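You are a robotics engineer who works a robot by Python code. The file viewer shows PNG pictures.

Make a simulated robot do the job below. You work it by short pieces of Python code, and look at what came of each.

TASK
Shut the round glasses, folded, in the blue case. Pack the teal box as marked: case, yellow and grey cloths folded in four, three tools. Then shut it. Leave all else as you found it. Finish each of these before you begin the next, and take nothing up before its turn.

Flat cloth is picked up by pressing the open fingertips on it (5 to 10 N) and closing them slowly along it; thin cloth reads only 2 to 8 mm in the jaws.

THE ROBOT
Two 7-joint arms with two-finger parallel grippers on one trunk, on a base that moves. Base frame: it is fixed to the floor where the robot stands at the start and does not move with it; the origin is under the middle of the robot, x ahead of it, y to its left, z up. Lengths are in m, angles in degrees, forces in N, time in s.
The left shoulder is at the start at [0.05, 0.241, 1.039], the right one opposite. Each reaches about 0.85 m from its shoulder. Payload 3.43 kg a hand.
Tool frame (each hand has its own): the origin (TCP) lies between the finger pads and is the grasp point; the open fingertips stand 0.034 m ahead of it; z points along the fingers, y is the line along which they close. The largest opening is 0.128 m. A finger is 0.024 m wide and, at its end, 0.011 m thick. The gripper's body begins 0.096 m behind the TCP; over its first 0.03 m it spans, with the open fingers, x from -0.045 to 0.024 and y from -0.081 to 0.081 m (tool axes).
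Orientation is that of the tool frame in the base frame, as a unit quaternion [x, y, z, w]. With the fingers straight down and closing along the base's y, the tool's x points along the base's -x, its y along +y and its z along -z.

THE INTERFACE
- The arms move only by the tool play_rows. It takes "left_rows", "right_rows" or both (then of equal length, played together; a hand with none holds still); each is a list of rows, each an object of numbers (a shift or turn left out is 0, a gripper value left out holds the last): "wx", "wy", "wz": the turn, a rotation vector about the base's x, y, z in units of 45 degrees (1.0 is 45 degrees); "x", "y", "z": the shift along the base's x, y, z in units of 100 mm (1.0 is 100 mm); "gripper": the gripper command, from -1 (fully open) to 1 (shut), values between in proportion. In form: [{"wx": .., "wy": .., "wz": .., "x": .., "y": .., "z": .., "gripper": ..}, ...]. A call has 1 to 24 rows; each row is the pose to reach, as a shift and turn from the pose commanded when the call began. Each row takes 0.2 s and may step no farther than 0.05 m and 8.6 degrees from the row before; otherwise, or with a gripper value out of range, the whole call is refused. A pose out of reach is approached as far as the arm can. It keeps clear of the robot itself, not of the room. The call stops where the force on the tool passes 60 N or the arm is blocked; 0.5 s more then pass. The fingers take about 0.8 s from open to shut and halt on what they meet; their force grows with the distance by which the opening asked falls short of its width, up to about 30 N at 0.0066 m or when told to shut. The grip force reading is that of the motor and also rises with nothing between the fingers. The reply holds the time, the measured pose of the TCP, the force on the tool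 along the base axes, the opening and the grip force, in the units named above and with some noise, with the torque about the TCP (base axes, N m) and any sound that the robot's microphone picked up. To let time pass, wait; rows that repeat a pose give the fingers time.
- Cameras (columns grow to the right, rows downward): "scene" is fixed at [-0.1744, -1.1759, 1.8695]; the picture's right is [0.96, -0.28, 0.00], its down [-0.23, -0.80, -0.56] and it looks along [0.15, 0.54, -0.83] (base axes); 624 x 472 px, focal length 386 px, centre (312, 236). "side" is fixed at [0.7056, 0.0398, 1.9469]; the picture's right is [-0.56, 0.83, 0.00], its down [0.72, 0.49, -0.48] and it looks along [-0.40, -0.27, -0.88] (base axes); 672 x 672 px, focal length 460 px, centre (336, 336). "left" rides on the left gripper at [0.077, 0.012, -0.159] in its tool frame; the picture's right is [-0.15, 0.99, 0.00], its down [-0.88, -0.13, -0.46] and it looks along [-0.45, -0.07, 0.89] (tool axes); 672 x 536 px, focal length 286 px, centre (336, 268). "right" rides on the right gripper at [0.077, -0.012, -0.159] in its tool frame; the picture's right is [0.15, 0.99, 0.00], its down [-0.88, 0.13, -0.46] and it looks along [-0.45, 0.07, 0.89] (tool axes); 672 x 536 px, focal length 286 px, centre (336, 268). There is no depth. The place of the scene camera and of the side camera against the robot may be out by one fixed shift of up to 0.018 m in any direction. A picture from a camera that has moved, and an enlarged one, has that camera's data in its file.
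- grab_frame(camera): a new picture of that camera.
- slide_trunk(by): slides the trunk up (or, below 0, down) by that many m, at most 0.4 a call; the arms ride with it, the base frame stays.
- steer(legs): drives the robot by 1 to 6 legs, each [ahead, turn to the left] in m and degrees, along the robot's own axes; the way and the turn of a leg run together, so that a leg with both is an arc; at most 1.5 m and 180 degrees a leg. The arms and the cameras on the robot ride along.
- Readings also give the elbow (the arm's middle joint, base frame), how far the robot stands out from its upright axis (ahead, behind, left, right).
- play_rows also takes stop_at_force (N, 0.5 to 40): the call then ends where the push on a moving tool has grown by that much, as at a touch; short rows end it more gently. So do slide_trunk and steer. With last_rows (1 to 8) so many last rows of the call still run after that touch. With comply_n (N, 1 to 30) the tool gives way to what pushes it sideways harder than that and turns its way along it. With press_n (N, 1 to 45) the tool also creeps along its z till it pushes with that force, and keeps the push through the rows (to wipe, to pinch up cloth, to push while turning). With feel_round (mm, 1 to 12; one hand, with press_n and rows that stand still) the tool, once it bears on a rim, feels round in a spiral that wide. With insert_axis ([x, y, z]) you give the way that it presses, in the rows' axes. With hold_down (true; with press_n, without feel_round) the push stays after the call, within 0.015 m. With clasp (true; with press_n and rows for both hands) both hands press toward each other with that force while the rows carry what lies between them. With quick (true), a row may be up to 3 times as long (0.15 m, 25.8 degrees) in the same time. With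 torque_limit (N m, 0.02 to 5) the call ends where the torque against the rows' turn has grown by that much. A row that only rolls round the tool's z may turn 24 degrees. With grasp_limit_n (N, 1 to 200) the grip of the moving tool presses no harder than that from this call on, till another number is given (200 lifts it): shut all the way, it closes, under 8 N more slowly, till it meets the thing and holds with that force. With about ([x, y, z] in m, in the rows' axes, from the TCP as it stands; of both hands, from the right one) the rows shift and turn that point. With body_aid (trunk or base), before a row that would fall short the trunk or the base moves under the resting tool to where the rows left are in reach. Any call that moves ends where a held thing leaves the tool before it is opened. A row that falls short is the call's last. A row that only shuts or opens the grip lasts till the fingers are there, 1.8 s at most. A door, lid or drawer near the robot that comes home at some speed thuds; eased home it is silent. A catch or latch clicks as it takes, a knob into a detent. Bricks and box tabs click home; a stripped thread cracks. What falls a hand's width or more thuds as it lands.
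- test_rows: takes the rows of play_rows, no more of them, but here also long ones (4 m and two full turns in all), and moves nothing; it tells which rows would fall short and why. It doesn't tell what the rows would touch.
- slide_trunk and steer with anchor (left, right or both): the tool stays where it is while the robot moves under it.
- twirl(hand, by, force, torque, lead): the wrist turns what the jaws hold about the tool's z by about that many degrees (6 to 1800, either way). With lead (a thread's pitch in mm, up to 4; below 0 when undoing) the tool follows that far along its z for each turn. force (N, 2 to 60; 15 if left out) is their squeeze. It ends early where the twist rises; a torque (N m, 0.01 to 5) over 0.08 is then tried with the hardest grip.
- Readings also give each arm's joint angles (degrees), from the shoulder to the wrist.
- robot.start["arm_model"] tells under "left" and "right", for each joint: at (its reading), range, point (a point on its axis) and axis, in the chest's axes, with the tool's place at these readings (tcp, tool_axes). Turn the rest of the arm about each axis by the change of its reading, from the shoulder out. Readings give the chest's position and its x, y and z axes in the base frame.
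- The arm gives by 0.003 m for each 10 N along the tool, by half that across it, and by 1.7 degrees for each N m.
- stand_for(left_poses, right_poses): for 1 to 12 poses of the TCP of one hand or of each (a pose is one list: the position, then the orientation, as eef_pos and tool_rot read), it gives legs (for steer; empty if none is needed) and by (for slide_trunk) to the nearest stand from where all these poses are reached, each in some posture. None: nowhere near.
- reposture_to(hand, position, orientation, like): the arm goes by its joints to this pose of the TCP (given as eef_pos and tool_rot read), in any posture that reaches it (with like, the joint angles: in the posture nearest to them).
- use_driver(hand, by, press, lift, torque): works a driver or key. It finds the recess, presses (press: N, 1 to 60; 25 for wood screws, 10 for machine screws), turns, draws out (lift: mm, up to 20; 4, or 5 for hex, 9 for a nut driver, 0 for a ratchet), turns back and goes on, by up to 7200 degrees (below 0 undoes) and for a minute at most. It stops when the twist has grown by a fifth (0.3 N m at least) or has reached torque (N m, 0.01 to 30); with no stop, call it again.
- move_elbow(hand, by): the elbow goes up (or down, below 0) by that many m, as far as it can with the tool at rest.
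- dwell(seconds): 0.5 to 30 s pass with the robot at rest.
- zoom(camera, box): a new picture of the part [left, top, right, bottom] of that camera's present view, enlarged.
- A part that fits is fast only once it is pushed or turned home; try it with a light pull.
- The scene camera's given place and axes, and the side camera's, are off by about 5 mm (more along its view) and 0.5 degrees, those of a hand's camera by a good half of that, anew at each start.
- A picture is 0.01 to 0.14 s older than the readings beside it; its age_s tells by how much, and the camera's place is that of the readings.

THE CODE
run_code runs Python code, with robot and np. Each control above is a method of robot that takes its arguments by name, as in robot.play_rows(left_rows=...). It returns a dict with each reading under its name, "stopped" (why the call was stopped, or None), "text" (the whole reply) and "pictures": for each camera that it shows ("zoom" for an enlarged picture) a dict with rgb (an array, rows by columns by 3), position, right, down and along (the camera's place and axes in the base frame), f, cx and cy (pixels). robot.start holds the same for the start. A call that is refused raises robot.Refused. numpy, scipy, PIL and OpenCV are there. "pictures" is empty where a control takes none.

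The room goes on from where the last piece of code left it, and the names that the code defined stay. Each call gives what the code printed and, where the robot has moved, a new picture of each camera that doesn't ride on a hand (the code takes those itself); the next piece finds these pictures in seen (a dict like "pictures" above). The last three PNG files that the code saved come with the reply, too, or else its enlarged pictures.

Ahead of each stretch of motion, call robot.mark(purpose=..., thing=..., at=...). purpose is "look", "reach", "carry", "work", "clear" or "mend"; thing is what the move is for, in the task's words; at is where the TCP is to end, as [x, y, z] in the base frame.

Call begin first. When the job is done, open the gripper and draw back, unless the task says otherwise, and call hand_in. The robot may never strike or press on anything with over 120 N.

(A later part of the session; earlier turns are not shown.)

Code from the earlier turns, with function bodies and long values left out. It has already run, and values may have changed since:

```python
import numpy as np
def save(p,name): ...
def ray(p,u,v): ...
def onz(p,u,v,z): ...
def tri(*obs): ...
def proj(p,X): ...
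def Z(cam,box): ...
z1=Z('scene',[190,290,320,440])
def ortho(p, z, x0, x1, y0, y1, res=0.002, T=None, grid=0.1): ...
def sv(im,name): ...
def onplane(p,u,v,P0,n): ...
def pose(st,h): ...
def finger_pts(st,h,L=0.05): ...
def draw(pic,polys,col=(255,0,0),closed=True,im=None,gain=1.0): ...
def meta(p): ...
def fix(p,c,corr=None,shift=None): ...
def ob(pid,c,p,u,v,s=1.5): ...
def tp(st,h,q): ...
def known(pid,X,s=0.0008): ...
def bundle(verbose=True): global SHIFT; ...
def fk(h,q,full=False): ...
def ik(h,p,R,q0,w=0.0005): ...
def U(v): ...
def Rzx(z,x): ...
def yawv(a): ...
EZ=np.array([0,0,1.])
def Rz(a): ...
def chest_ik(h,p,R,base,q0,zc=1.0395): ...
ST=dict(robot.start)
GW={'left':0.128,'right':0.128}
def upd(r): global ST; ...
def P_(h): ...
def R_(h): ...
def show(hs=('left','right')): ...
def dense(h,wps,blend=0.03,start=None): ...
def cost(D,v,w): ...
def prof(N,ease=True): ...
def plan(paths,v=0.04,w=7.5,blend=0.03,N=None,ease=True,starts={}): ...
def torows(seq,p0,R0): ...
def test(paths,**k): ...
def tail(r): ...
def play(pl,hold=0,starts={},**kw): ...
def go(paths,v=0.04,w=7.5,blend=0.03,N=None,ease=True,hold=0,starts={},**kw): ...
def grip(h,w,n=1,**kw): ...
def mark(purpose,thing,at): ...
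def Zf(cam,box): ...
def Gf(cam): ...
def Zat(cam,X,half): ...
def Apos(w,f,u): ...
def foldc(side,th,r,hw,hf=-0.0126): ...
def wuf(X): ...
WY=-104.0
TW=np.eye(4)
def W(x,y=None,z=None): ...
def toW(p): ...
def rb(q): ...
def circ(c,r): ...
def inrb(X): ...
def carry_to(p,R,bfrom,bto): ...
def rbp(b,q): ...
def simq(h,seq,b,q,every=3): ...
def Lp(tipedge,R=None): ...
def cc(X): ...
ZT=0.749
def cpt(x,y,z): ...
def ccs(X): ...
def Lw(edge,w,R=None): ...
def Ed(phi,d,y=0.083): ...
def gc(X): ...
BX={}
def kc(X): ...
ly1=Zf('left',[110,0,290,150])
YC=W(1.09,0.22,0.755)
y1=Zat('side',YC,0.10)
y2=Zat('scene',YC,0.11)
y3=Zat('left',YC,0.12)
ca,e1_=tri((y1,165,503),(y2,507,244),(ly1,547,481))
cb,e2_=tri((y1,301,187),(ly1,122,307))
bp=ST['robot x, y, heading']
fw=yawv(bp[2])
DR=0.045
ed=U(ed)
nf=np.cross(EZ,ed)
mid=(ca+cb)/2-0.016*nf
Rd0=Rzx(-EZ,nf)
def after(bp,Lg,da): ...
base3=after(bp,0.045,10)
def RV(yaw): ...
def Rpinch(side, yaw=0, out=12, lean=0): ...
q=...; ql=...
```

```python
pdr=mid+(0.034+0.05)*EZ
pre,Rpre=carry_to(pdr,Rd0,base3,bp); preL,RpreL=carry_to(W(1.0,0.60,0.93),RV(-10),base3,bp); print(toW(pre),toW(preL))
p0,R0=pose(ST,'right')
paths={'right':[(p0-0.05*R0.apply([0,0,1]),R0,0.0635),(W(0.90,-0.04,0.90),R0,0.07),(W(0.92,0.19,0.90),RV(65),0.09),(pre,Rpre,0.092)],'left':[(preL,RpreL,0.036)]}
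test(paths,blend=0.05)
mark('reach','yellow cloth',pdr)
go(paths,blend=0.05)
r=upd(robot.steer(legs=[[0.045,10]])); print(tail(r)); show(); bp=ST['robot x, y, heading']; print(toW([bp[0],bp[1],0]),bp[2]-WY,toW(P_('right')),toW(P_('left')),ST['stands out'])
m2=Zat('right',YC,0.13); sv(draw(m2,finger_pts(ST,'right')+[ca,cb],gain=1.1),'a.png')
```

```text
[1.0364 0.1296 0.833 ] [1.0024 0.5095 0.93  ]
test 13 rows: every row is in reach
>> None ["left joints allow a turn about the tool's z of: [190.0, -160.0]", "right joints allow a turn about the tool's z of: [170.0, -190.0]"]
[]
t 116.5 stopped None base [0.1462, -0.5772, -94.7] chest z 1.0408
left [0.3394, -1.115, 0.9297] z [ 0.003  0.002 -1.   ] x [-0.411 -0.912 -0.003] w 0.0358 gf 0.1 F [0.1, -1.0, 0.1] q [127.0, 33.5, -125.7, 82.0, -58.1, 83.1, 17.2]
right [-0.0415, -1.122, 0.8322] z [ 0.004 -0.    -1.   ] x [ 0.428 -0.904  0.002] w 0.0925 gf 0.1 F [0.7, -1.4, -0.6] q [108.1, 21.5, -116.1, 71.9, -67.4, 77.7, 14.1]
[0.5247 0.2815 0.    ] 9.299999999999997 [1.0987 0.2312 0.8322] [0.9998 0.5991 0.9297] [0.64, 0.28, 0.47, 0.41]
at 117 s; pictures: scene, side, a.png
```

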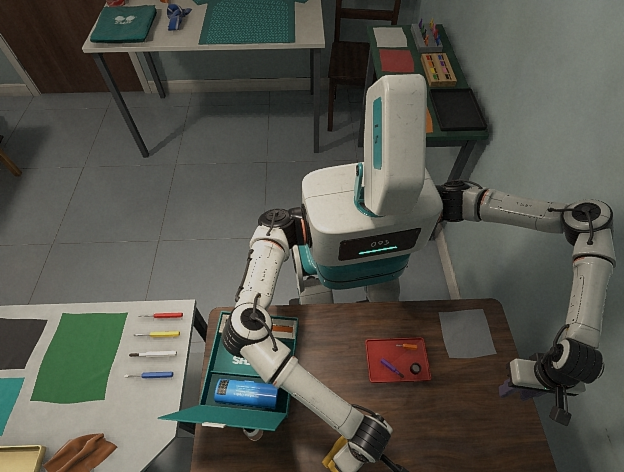

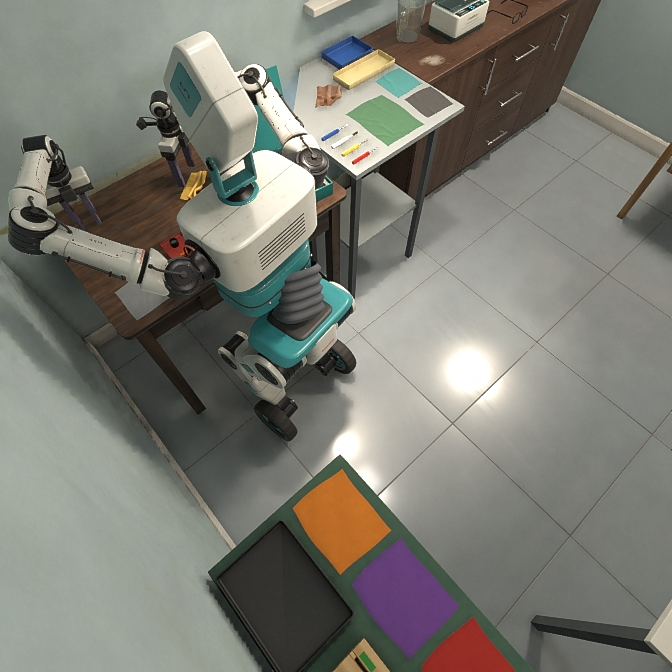

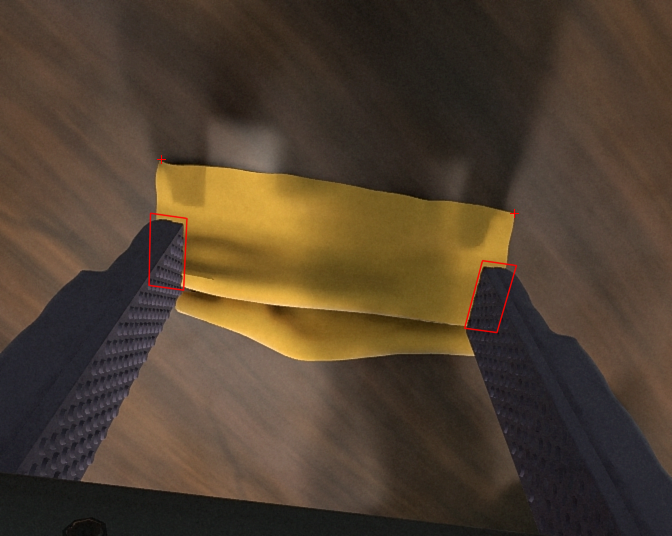

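```python
s=Zat('scene',W(0.88,-0.04,0.80),0.26); sv(draw(s,[W(v) for v in BX.values()],gain=1.3),'a.png')
sv(ortho(s,0.8035,0.68,1.12,-0.26,0.16,0.0007,TW,0.05),'b.png')
z1=fix(z1,'scene'); sv(ortho(z1,0.8035,0.68,1.12,-0.26,0.16,0.0007,TW,0.05),'c.png')
```

```text
at 117 s; pictures: a.png, b.png, c.png
```

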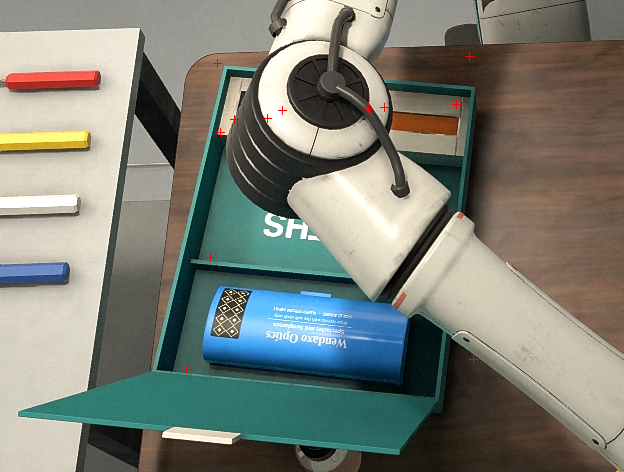

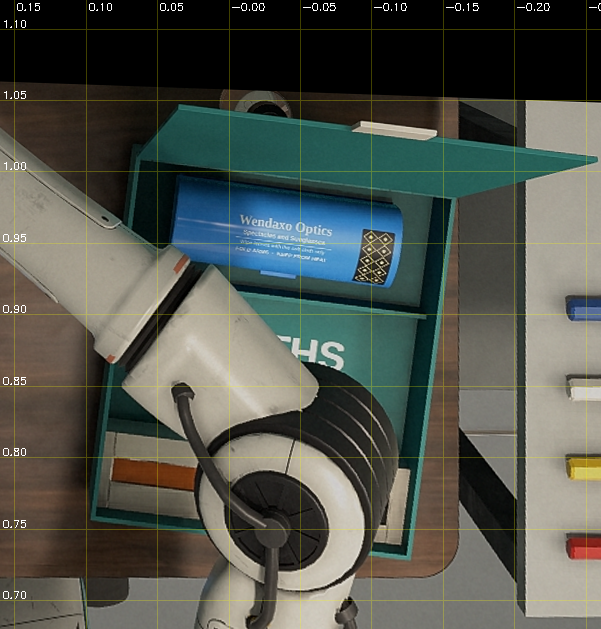

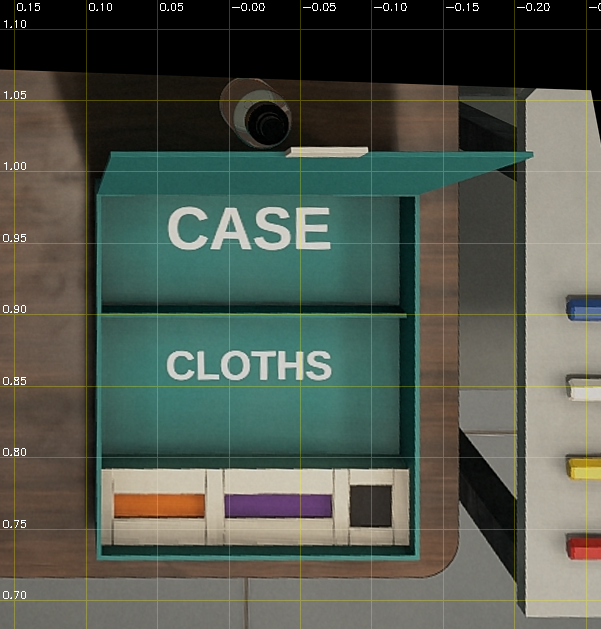

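```python
mid2=mid+0.002*nf
mark('reach','yellow cloth',mid2+0.035*EZ)
go({'right':[(mid2+(0.034+0.008)*EZ,Rd0,0.095)]},v=0.02); show(['right'])
F0=np.array(ST['right_force'])
r=go({'right':[(mid2+(0.034-0.003)*EZ,Rd0,0.095)]},v=0.003,stop_at_force=6); show(['right'])
m2=Zat('right',YC,0.13); sv(draw(m2,[],gain=1.1),'a.png')
d=Zat('side',YC,0.12); sv(draw(d,[],gain=1.1),'b.png')
```

```text
t 118.1 stopped None base [0.1461, -0.5774, -94.7] chest z 1.0408
right [-0.0408, -1.1253, 0.7909] z [ 0.004 -0.    -1.   ] x [ 0.428 -0.904  0.002] w 0.0954 gf 0.0 F [0.6, -0.7, -0.6] q [103.9, 20.8, -117.2, 71.0, -69.7, 73.9, 14.2]
>> stopped in row 5 (right hand): the force on the tool changed by as much as was asked; the commanded pose now lies on the row's line, as far along as the tool got ["right joints allow a turn about the tool's z of: [170.0, -180.0]", "stopped in row 5 (right hand): the force on the tool changed by as much as was asked; the commanded pose now lies on the row's line, as far along as the tool got"]
t 119.7 stopped stopped in row 5 (right hand): the force on the tool changed by as much as was asked; the commanded pose now lies on the row's line, as far along as the tool got base [0.1461, -0.5774, -94.7] chest z 1.0407
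right [-0.0403, -1.1252, 0.7856] z [-0.004  0.    -1.   ] x [ 0.428 -0.904 -0.002] w 0.0954 gf 0.0 F [-1.1, -1.6, 0.9] q [103.3, 20.3, -117.4, 70.7, -70.1, 73.7, 14.5]
at 120 s; pictures: scene, side, a.png, b.png
```

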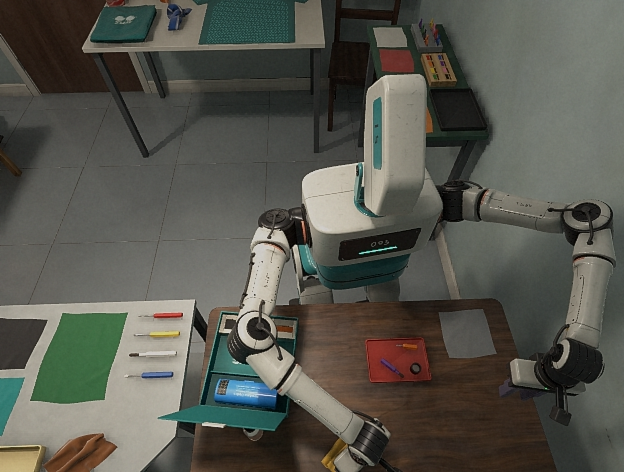

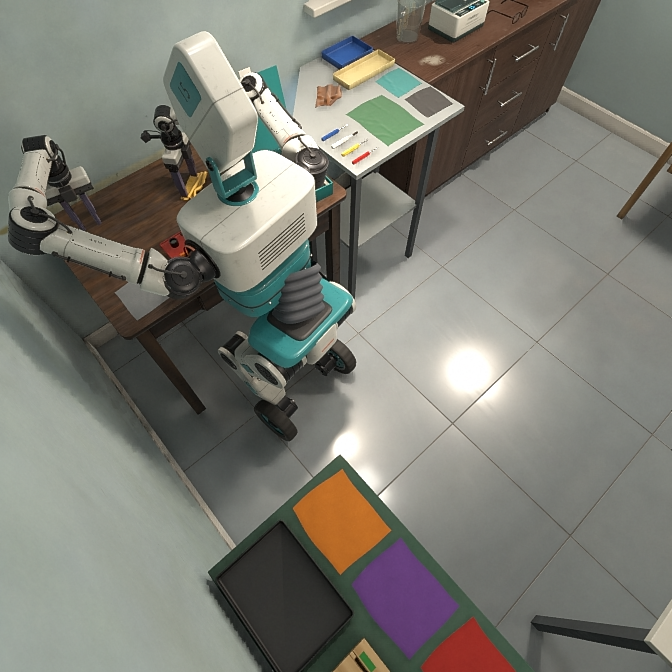

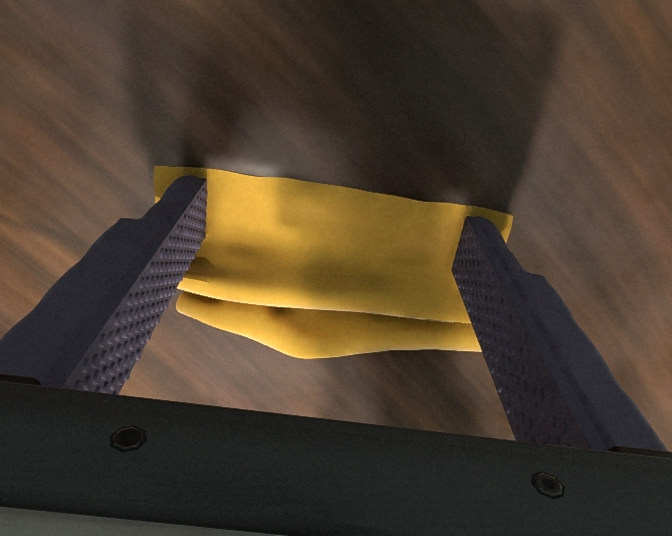

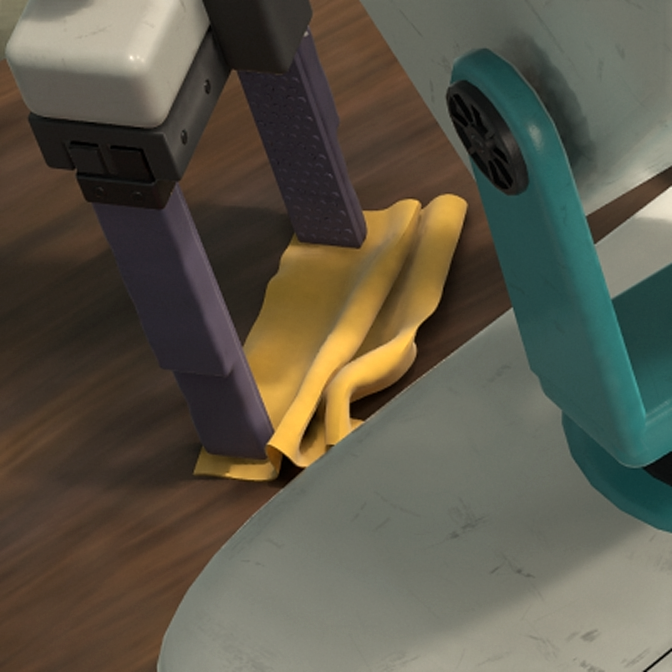

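```python
p0,R0=pose(ST,'right'); z0=p0[2]
pe=W(1.124,0.278,z0)
mark('work','yellow cloth',pe)
seq=plan({'right':[(W(1.117,0.252,z0),RV(50)),(pe,RV(62))]},v=0.009,w=4,blend=0.015)
seq['right']=[(p0,R0,0.095)]*2+seq['right']
r=play(seq,press_n=7); show(['right']); print(tail(r))
m2=Zat('right',W(1.10,0.25,0.755),0.15); sv(draw(m2,[],gain=1.1),'a.png')
d=Zat('side',W(1.10,0.25,0.755),0.13); sv(draw(d,[],gain=1.1),'b.png')
```

```text
t 121.9 stopped None base [0.1461, -0.5774, -94.7] chest z 1.0408
right [-0.0031, -1.1577, 0.7853] z [-0.003  0.003 -1.   ] x [ 0.744 -0.668 -0.004] w 0.0954 gf 0.1 F [-2.5, -0.4, 6.1] q [98.8, 10.9, -113.4, 55.6, -70.2, 77.6, -11.9]
["right joints allow a turn about the tool's z of: [190.0, -160.0]"]
at 122 s; pictures: scene, side, a.png, b.png
```

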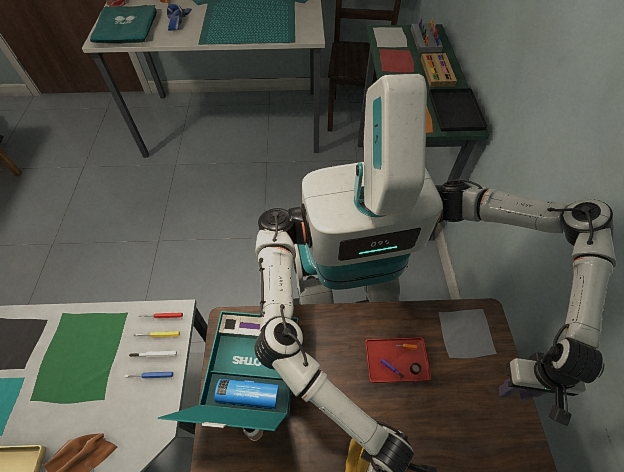

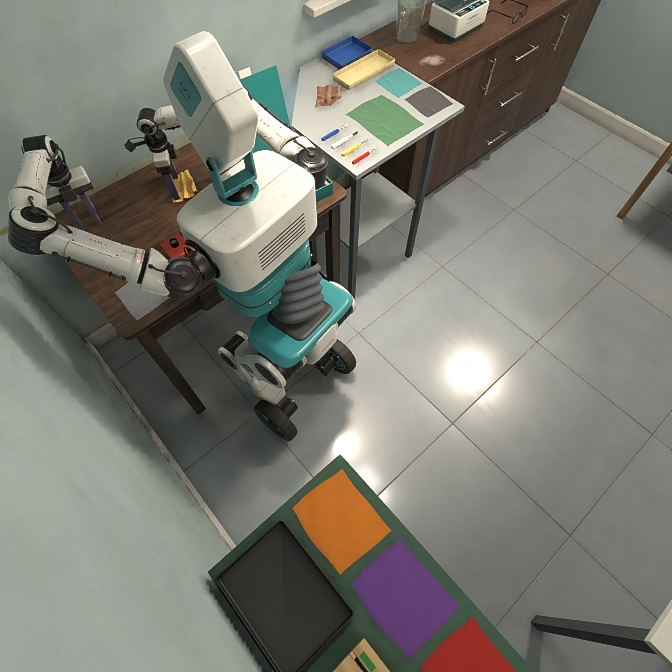

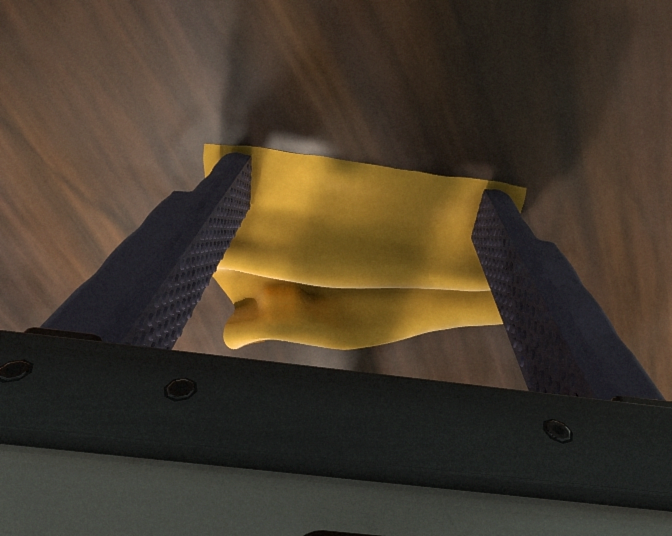

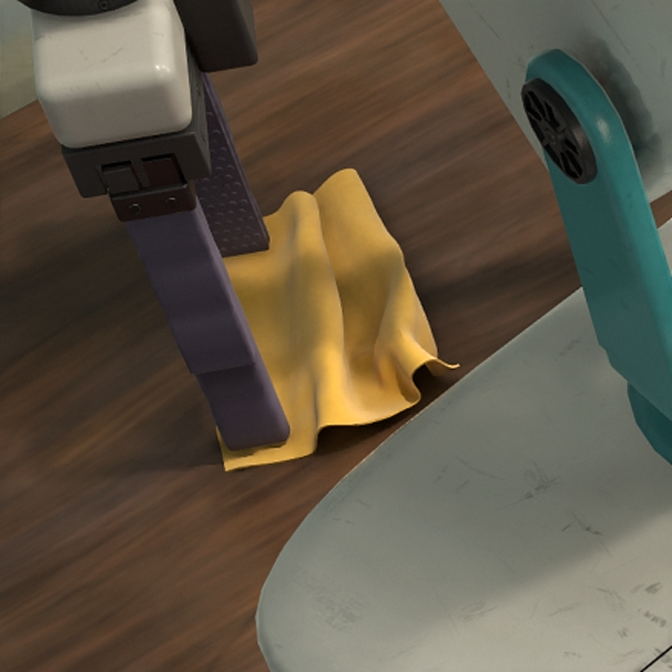

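```python
p0,R0=pose(ST,'right'); z0=p0[2]
pe=W(1.095,0.405,z0)
mark('work','yellow cloth',pe)
seq=plan({'right':[(W(1.120,0.325,z0),RV(82)),(pe,RV(97))]},v=0.012,w=4,blend=0.03)
r=play(seq,press_n=7); show(['right']); print(tail(r))
m2=Zat('right',W(1.10,0.35,0.755),0.15); sv(draw(m2,[],gain=1.1),'a.png')
d=Zat('side',W(1.10,0.35,0.755),0.13); sv(draw(d,[],gain=1.1),'b.png')
```

```text
t 124.9 stopped None base [0.1461, -0.5774, -94.7] chest z 1.0408
right [0.1277, -1.1609, 0.7853] z [ 0. -0. -1.] x [ 0.992 -0.126  0.   ] w 0.0954 gf 0.1 F [-1.7, 0.4, 7.1] q [93.6, -11.6, -108.8, 32.6, -71.6, 82.7, -45.1]
["right joints allow a turn about the tool's z of: [220.0, -120.0]"]
at 125 s; pictures: scene, side, a.png, b.png
```

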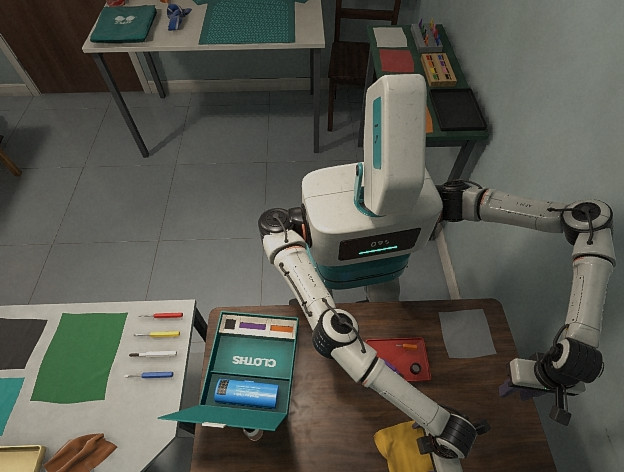

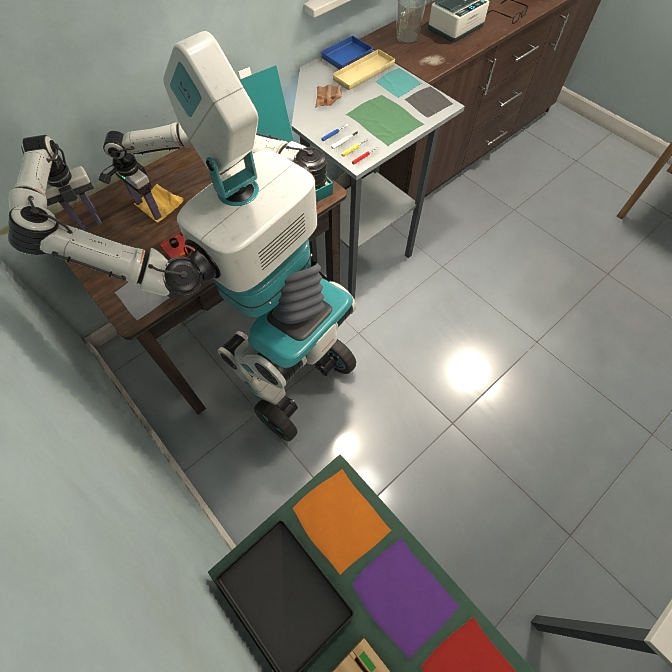

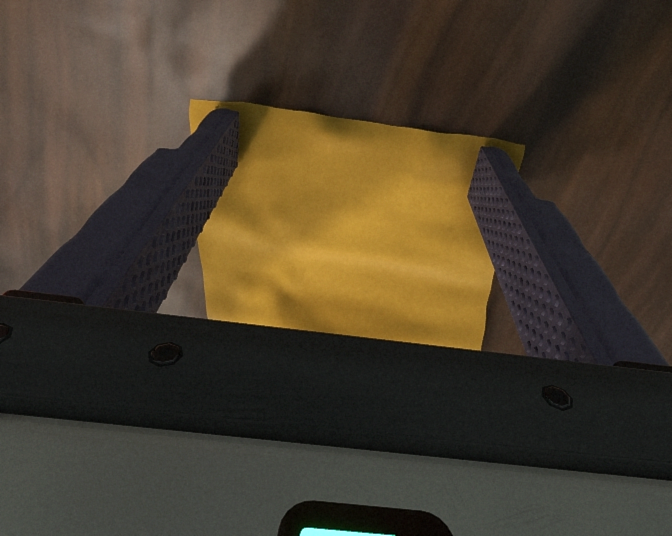

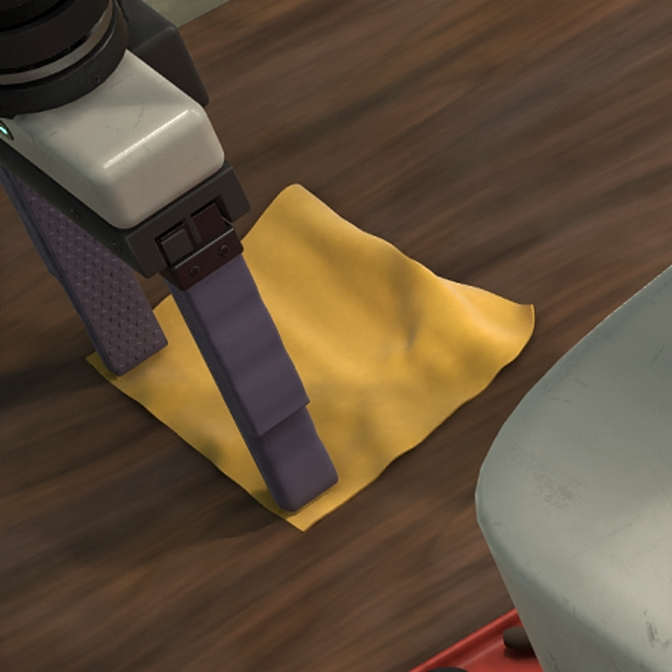

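```python
s=Zat('scene',W(1.08,0.34,0.755),0.13); sv(draw(s,[],gain=1.2),'a.png')
d=Zat('side',W(1.11,0.32,0.755),0.10)
sv(ortho(d,0.752,0.99,1.21,0.24,0.46,0.00035,TW,0.02),'b.png'); sv(ortho(s,0.752,0.99,1.21,0.24,0.46,0.00035,TW,0.02),'c.png')
```

```text
at 125 s; pictures: a.png, b.png, c.png
```

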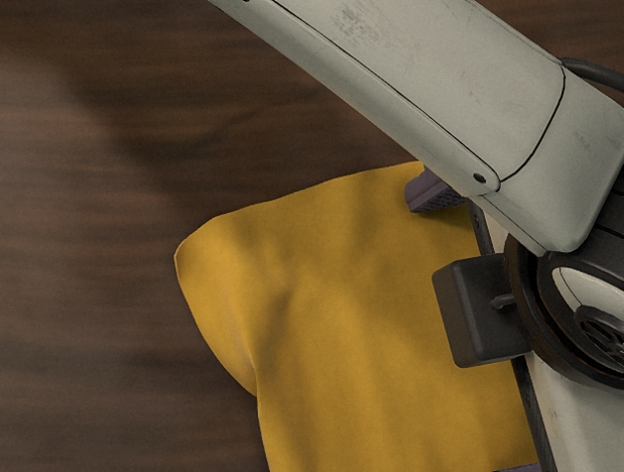

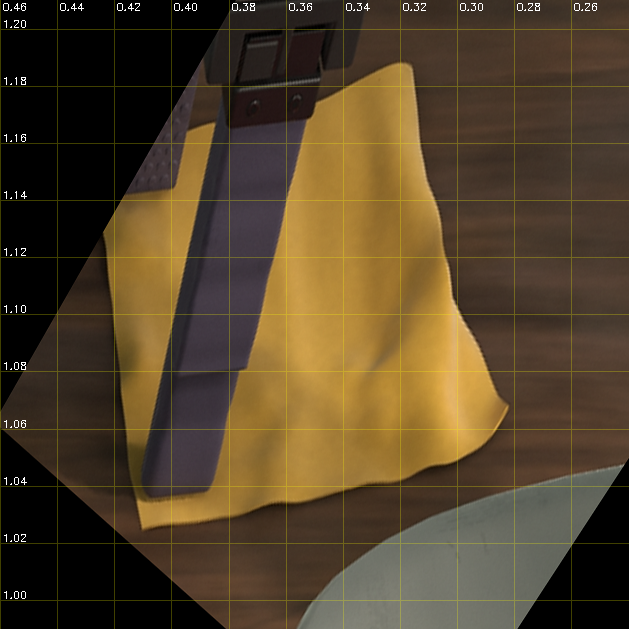

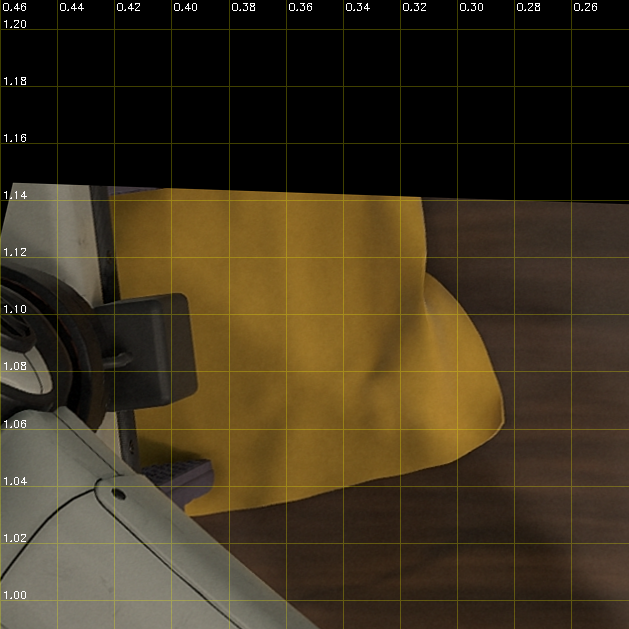

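```python
p0,R0=pose(ST,'right'); z0=p0[2]
pc_=W(1.106,0.360,z0)
mark('reach','yellow cloth',pc_)
go({'right':[(p0+0.016*EZ,RV(98),0.095),(pc_+0.016*EZ,RV(101),0.090),(pc_+0.001*EZ,)]},v=0.014,blend=0.01)
p1,R1=pose(ST,'right')
pe=W(1.075,0.350,p1[2])
mark('work','yellow cloth',pe)
seq=plan({'right':[(pe,RV(0))]},w=6)
seq['right']=[(p1,R1,0.09)]*2+seq['right']
r=play(seq,press_n=7); show(['right']); print(tail(r))
s=Zat('scene',W(1.07,0.35,0.755),0.14); sv(draw(s,[],gain=1.2),'a.png')
m2=Zat('right',W(1.075,0.35,0.755),0.16); sv(draw(m2,[],gain=1.1),'b.png')
d=Zat('side',W(1.075,0.35,0.755),0.13); sv(draw(d,[],gain=1.1),'c.png')
```

```text
t 131.4 stopped None base [0.1461, -0.5774, -94.7] chest z 1.0408
right [0.0798, -1.128, 0.7853] z [-0.    -0.003 -1.   ] x [-0.232 -0.973  0.003] w 0.0893 gf 0.0 F [-0.7, -1.3, 7.5] q [100.6, 3.3, -114.5, 59.8, -68.4, 75.3, 60.2]
["right joints allow a turn about the tool's z of: [120.0, -230.0]"]
at 131 s; pictures: scene, side, a.png, b.png, c.png
```

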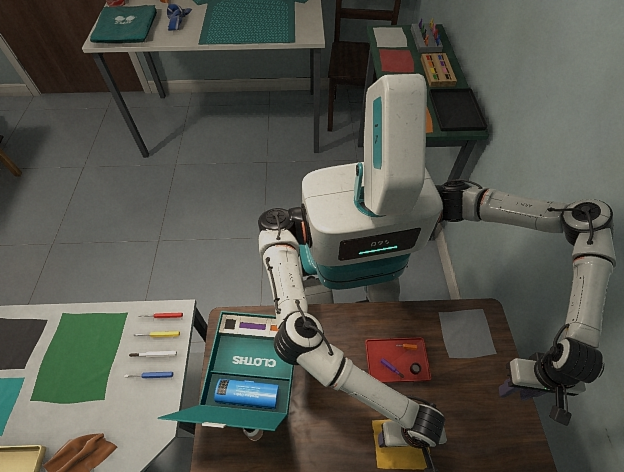

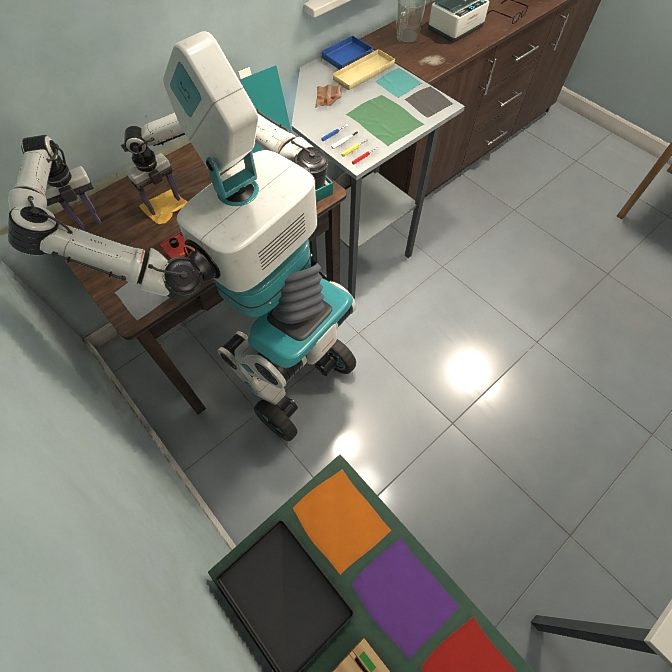

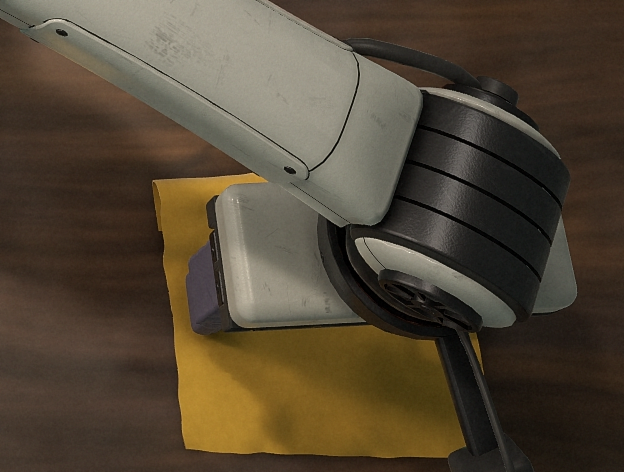

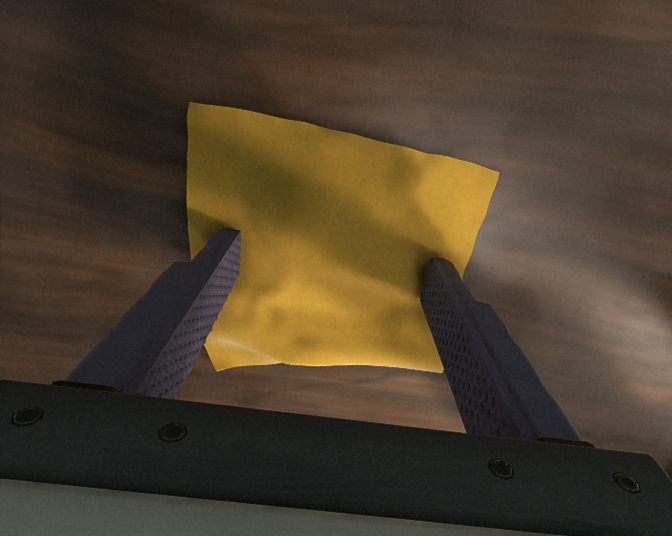

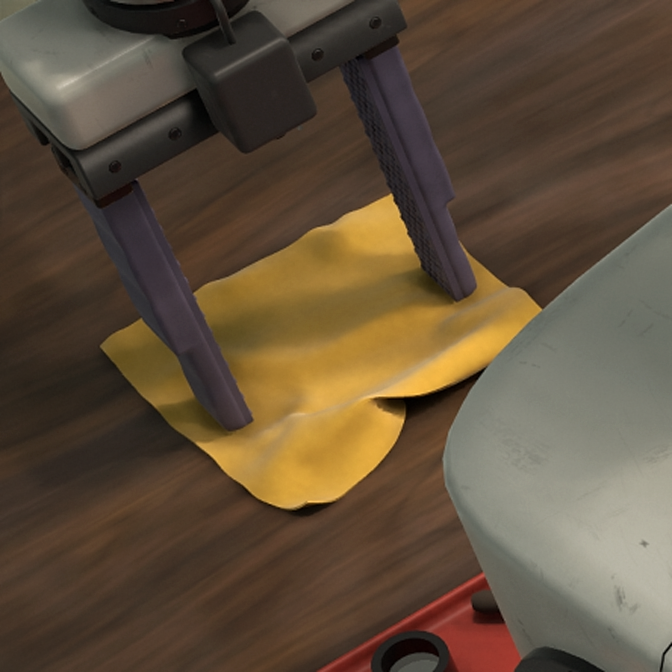

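```python
sv(ortho(m2,0.752,0.97,1.19,0.24,0.46,0.00035,TW,0.02),'a.png'); sv(ortho(d,0.752,0.97,1.19,0.24,0.46,0.00035,TW,0.02),'b.png')
print('far l',toW(tri((m2,189,102),(d,101,347))[0]),'far r',toW(tri((m2,499,172),(s,186,449))[0]),'near l',toW(tri((m2,217,371),(d,305,504))[0]),'near r roll',toW(onz(s,153,181,0.756)))
```

```text
far l [1.1362 0.42   0.7514] far r [1.1306 0.2855 0.7509] near l [1.0074 0.4038 0.7573] near r roll [1.0264 0.2832 0.756 ]
at 131 s; pictures: a.png, b.png
```

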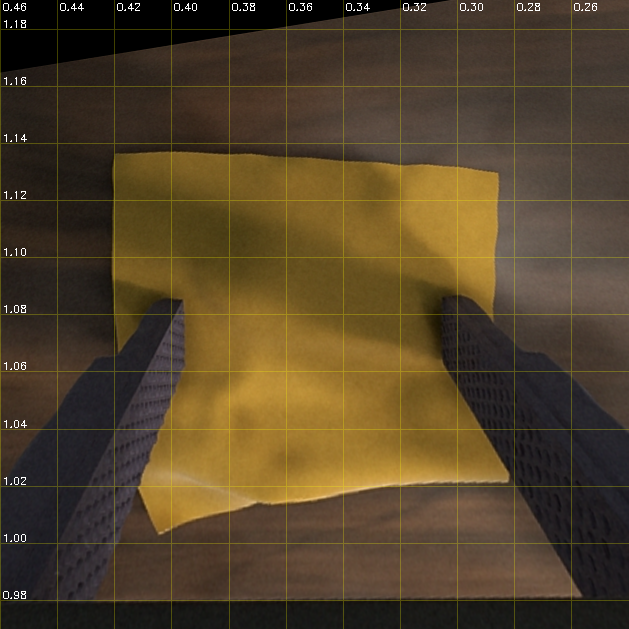

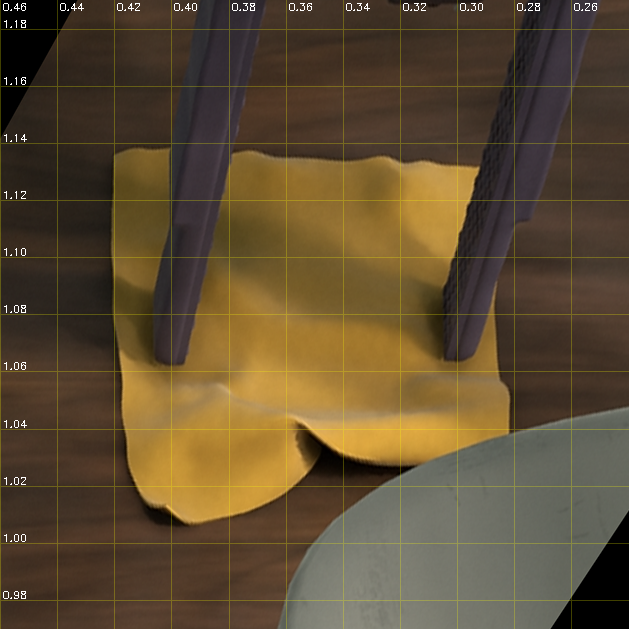

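```python
def pinch_pose(side,C,yaw,half,z,out=12,lean=0):
    R=Rpinch(side,yaw,out,lean); tip=W(C[0],C[1],z)+side*half*yawv(WY+yaw+90); return tip-R.apply([0,0,.034]),R
C1=(1.0656,0.353); YW=-2.4; HF=0.0445
pl_,Rl_=pinch_pose(1,C1,YW,HF,0.7515+0.0025+0.012); pr_,Rr_=pinch_pose(-1,C1,YW,HF,0.7515+0.0025+0.012)
p0,R0=pose(ST,'right')
paths={'right':[(p0+0.025*EZ,R0,0.085),(pr_+W(0,-0.02,0.03),Rr_,0.028),(pr_,)],'left':[(pl_+W(0,0.06,0.05),Rl_,0.028),(pl_,)]}
r=test(paths,blend=0.02)
for ln in (15,25):
    pp={h:paths[h]+[pinch_pose(sd,C1,YW,HF,0.81),pinch_pose(sd,(0.98,0.357),YW,HF,0.762,12,ln)] for h,sd in(('left',1),('right',-1))}
    test(pp,blend=0.005)
```

```text
test 16 rows: every row is in reach
test 19 rows: every row is in reach
test 20 rows: every row is in reach
at 131 s; pictures: scene, side
```

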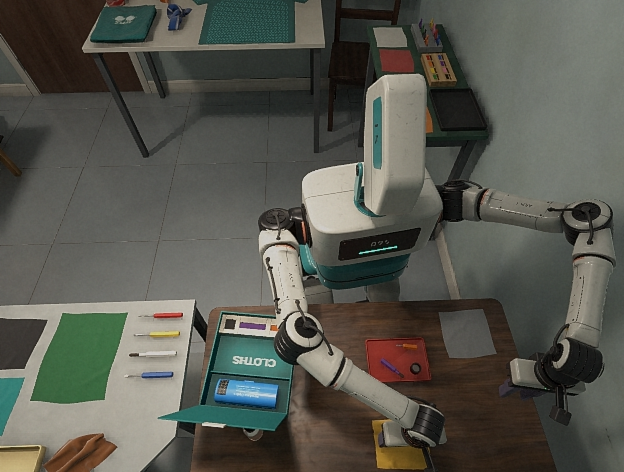

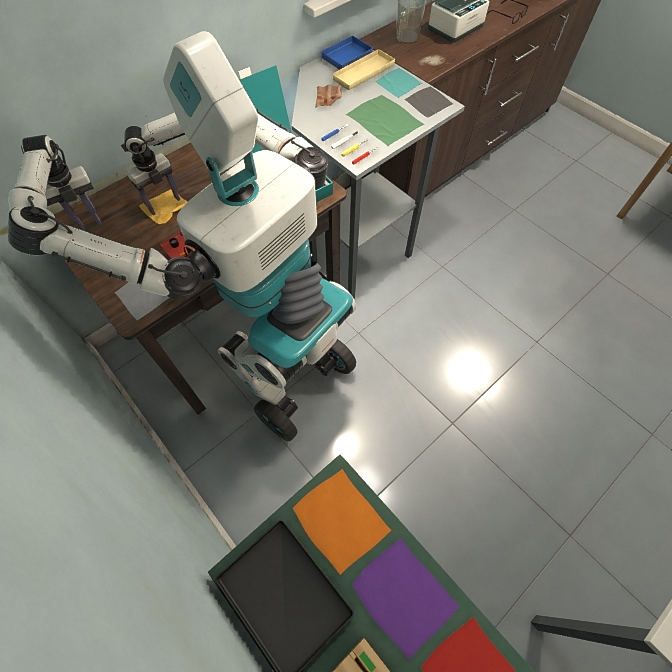

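```python
mark('reach','yellow cloth',pr_)
go(paths,blend=0.02,grasp_limit_n=30); show()
m2=Zat('right',W(1.066,0.33,0.755),0.12); sv(draw(m2,[],gain=1.2),'a.png')
l=Zat('left',W(1.066,0.375,0.755),0.12); sv(draw(l,[],gain=1.2),'b.png')
d=Zat('side',W(1.066,0.353,0.76),0.13); sv(draw(d,[],gain=1.1),'c.png')
```

```text
>> None ["left joints allow a turn about the tool's z of: [300.0, -60.0]", "right joints allow a turn about the tool's z of: [30.0, -330.0]"]
t 135.1 stopped None base [0.1461, -0.5774, -94.7] chest z 1.0408
left [0.1344, -1.1347, 0.7981] z [-0.204  0.064 -0.977] x [ 0.937 -0.278 -0.213] w 0.0269 gf 0.1 F [-0.1, -0.7, -1.2] q [107.8, 7.0, -127.5, 62.8, -44.4, 63.6, 116.9]
right [0.0348, -1.1046, 0.7956] z [ 0.204 -0.06  -0.977] x [-0.936  0.282 -0.213] w 0.0275 gf 0.1 F [-0.3, -0.9, -0.2] q [109.6, 19.5, -123.4, 81.2, -59.4, 57.3, 150.5]
at 135 s; pictures: scene, side, a.png, b.png, c.png
```

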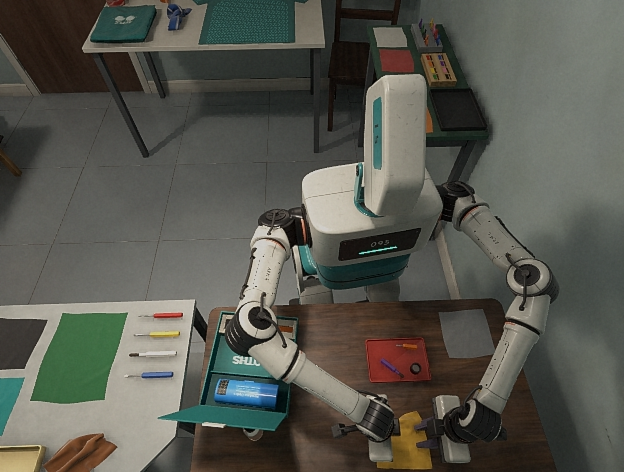

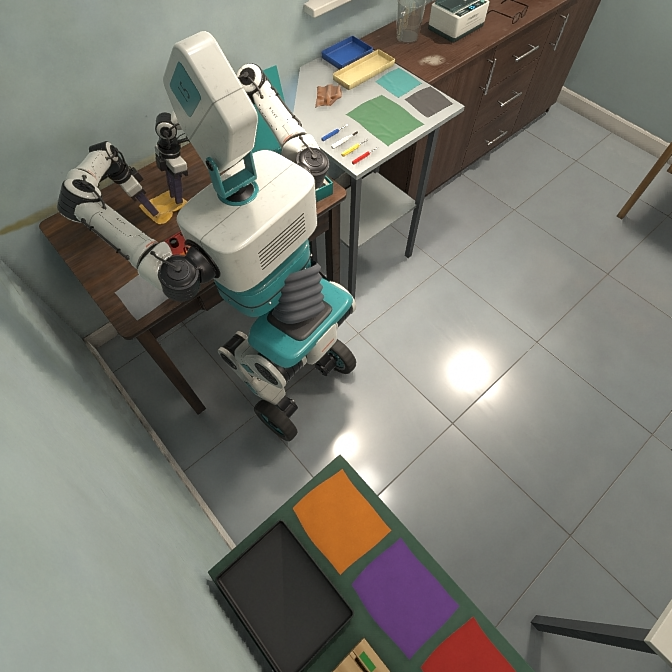

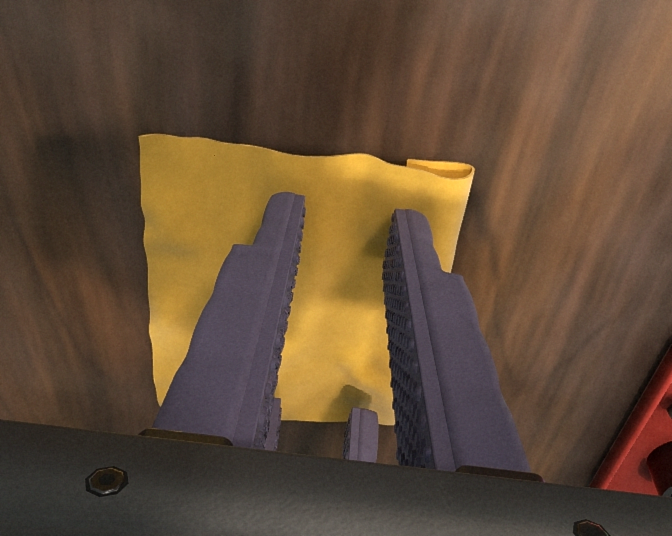

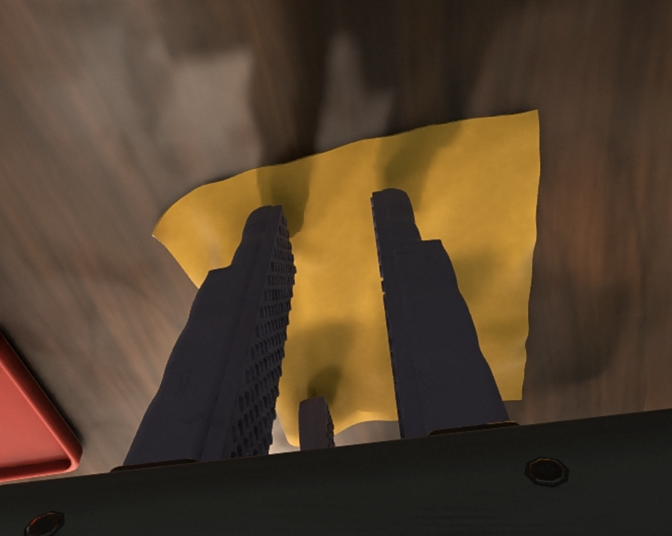

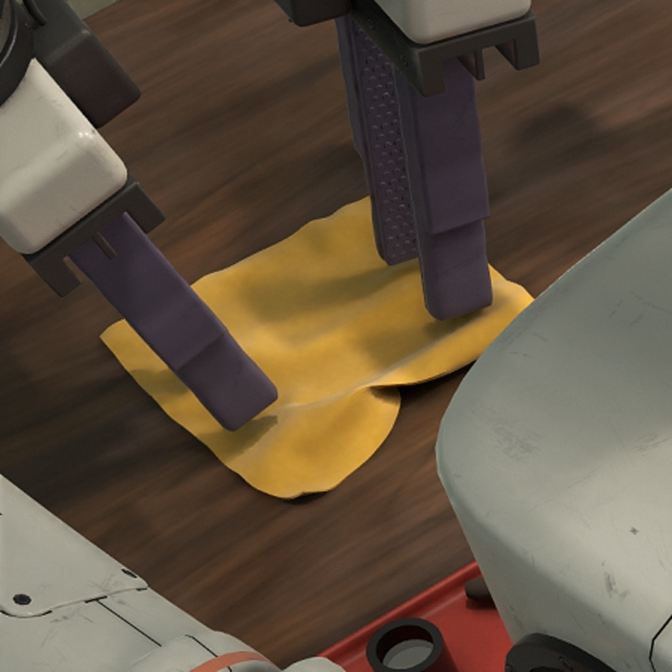

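```python
pl_,Rl_=pinch_pose(1,(1.065,0.353),YW,HF,0.7555); pr_,Rr_=pinch_pose(-1,(1.065,0.353),YW,HF,0.7555)
mark('work','yellow cloth',pr_)
go({'left':[(pl_,Rl_,0.028)],'right':[(pr_,Rr_,0.028)]},v=0.006)
def gv(w): return float(np.clip(1-2*w/0.128,-1,1))
def pinch(hands,w0,steps,press=7,wait=3):
    rows=[dict(gripper=gv(w0))]*wait+[dict(gripper=gv(w_)) for w_ in steps]
    r=upd(robot.play_rows(**{h+'_rows':rows for h in hands},press_n=press))
    for h in hands: GW[h]=steps[-1]
    print(tail(r)); return r
pinch(['left','right'],0.028,[0.021,0.014,0.0]); show()
m2=Zat('right',W(1.066,0.33,0.755),0.12); sv(draw(m2,[],gain=1.2),'a.png')
l=Zat('left',W(1.066,0.375,0.755),0.12); sv(draw(l,[],gain=1.2),'b.png')
d=Zat('side',W(1.066,0.353,0.76),0.13); sv(draw(d,[],gain=1.1),'c.png')
```

```text
>> None ["left joints allow a turn about the tool's z of: [300.0, -60.0]", "right joints allow a turn about the tool's z of: [30.0, -320.0]"]
["left joints allow a turn about the tool's z of: [300.0, -60.0]", "right joints allow a turn about the tool's z of: [30.0, -320.0]"]
t 139.2 stopped None base [0.1461, -0.5775, -94.7] chest z 1.0408
left [0.1317, -1.1331, 0.7861] z [-0.194  0.051 -0.98 ] x [ 0.941 -0.272 -0.2  ] w 0.0016 gf 30.0 F [0.2, -1.8, 7.0] q [106.9, 6.3, -128.3, 63.2, -45.3, 61.8, 118.2]
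right [0.038, -1.104, 0.7871] z [ 0.204 -0.063 -0.977] x [-0.938  0.274 -0.213] w 0.0019 gf 29.5 F [1.3, -0.3, 6.9] q [108.6, 19.0, -123.7, 81.0, -60.1, 56.3, 150.6]
at 139 s; pictures: scene, side, a.png, b.png, c.png
```

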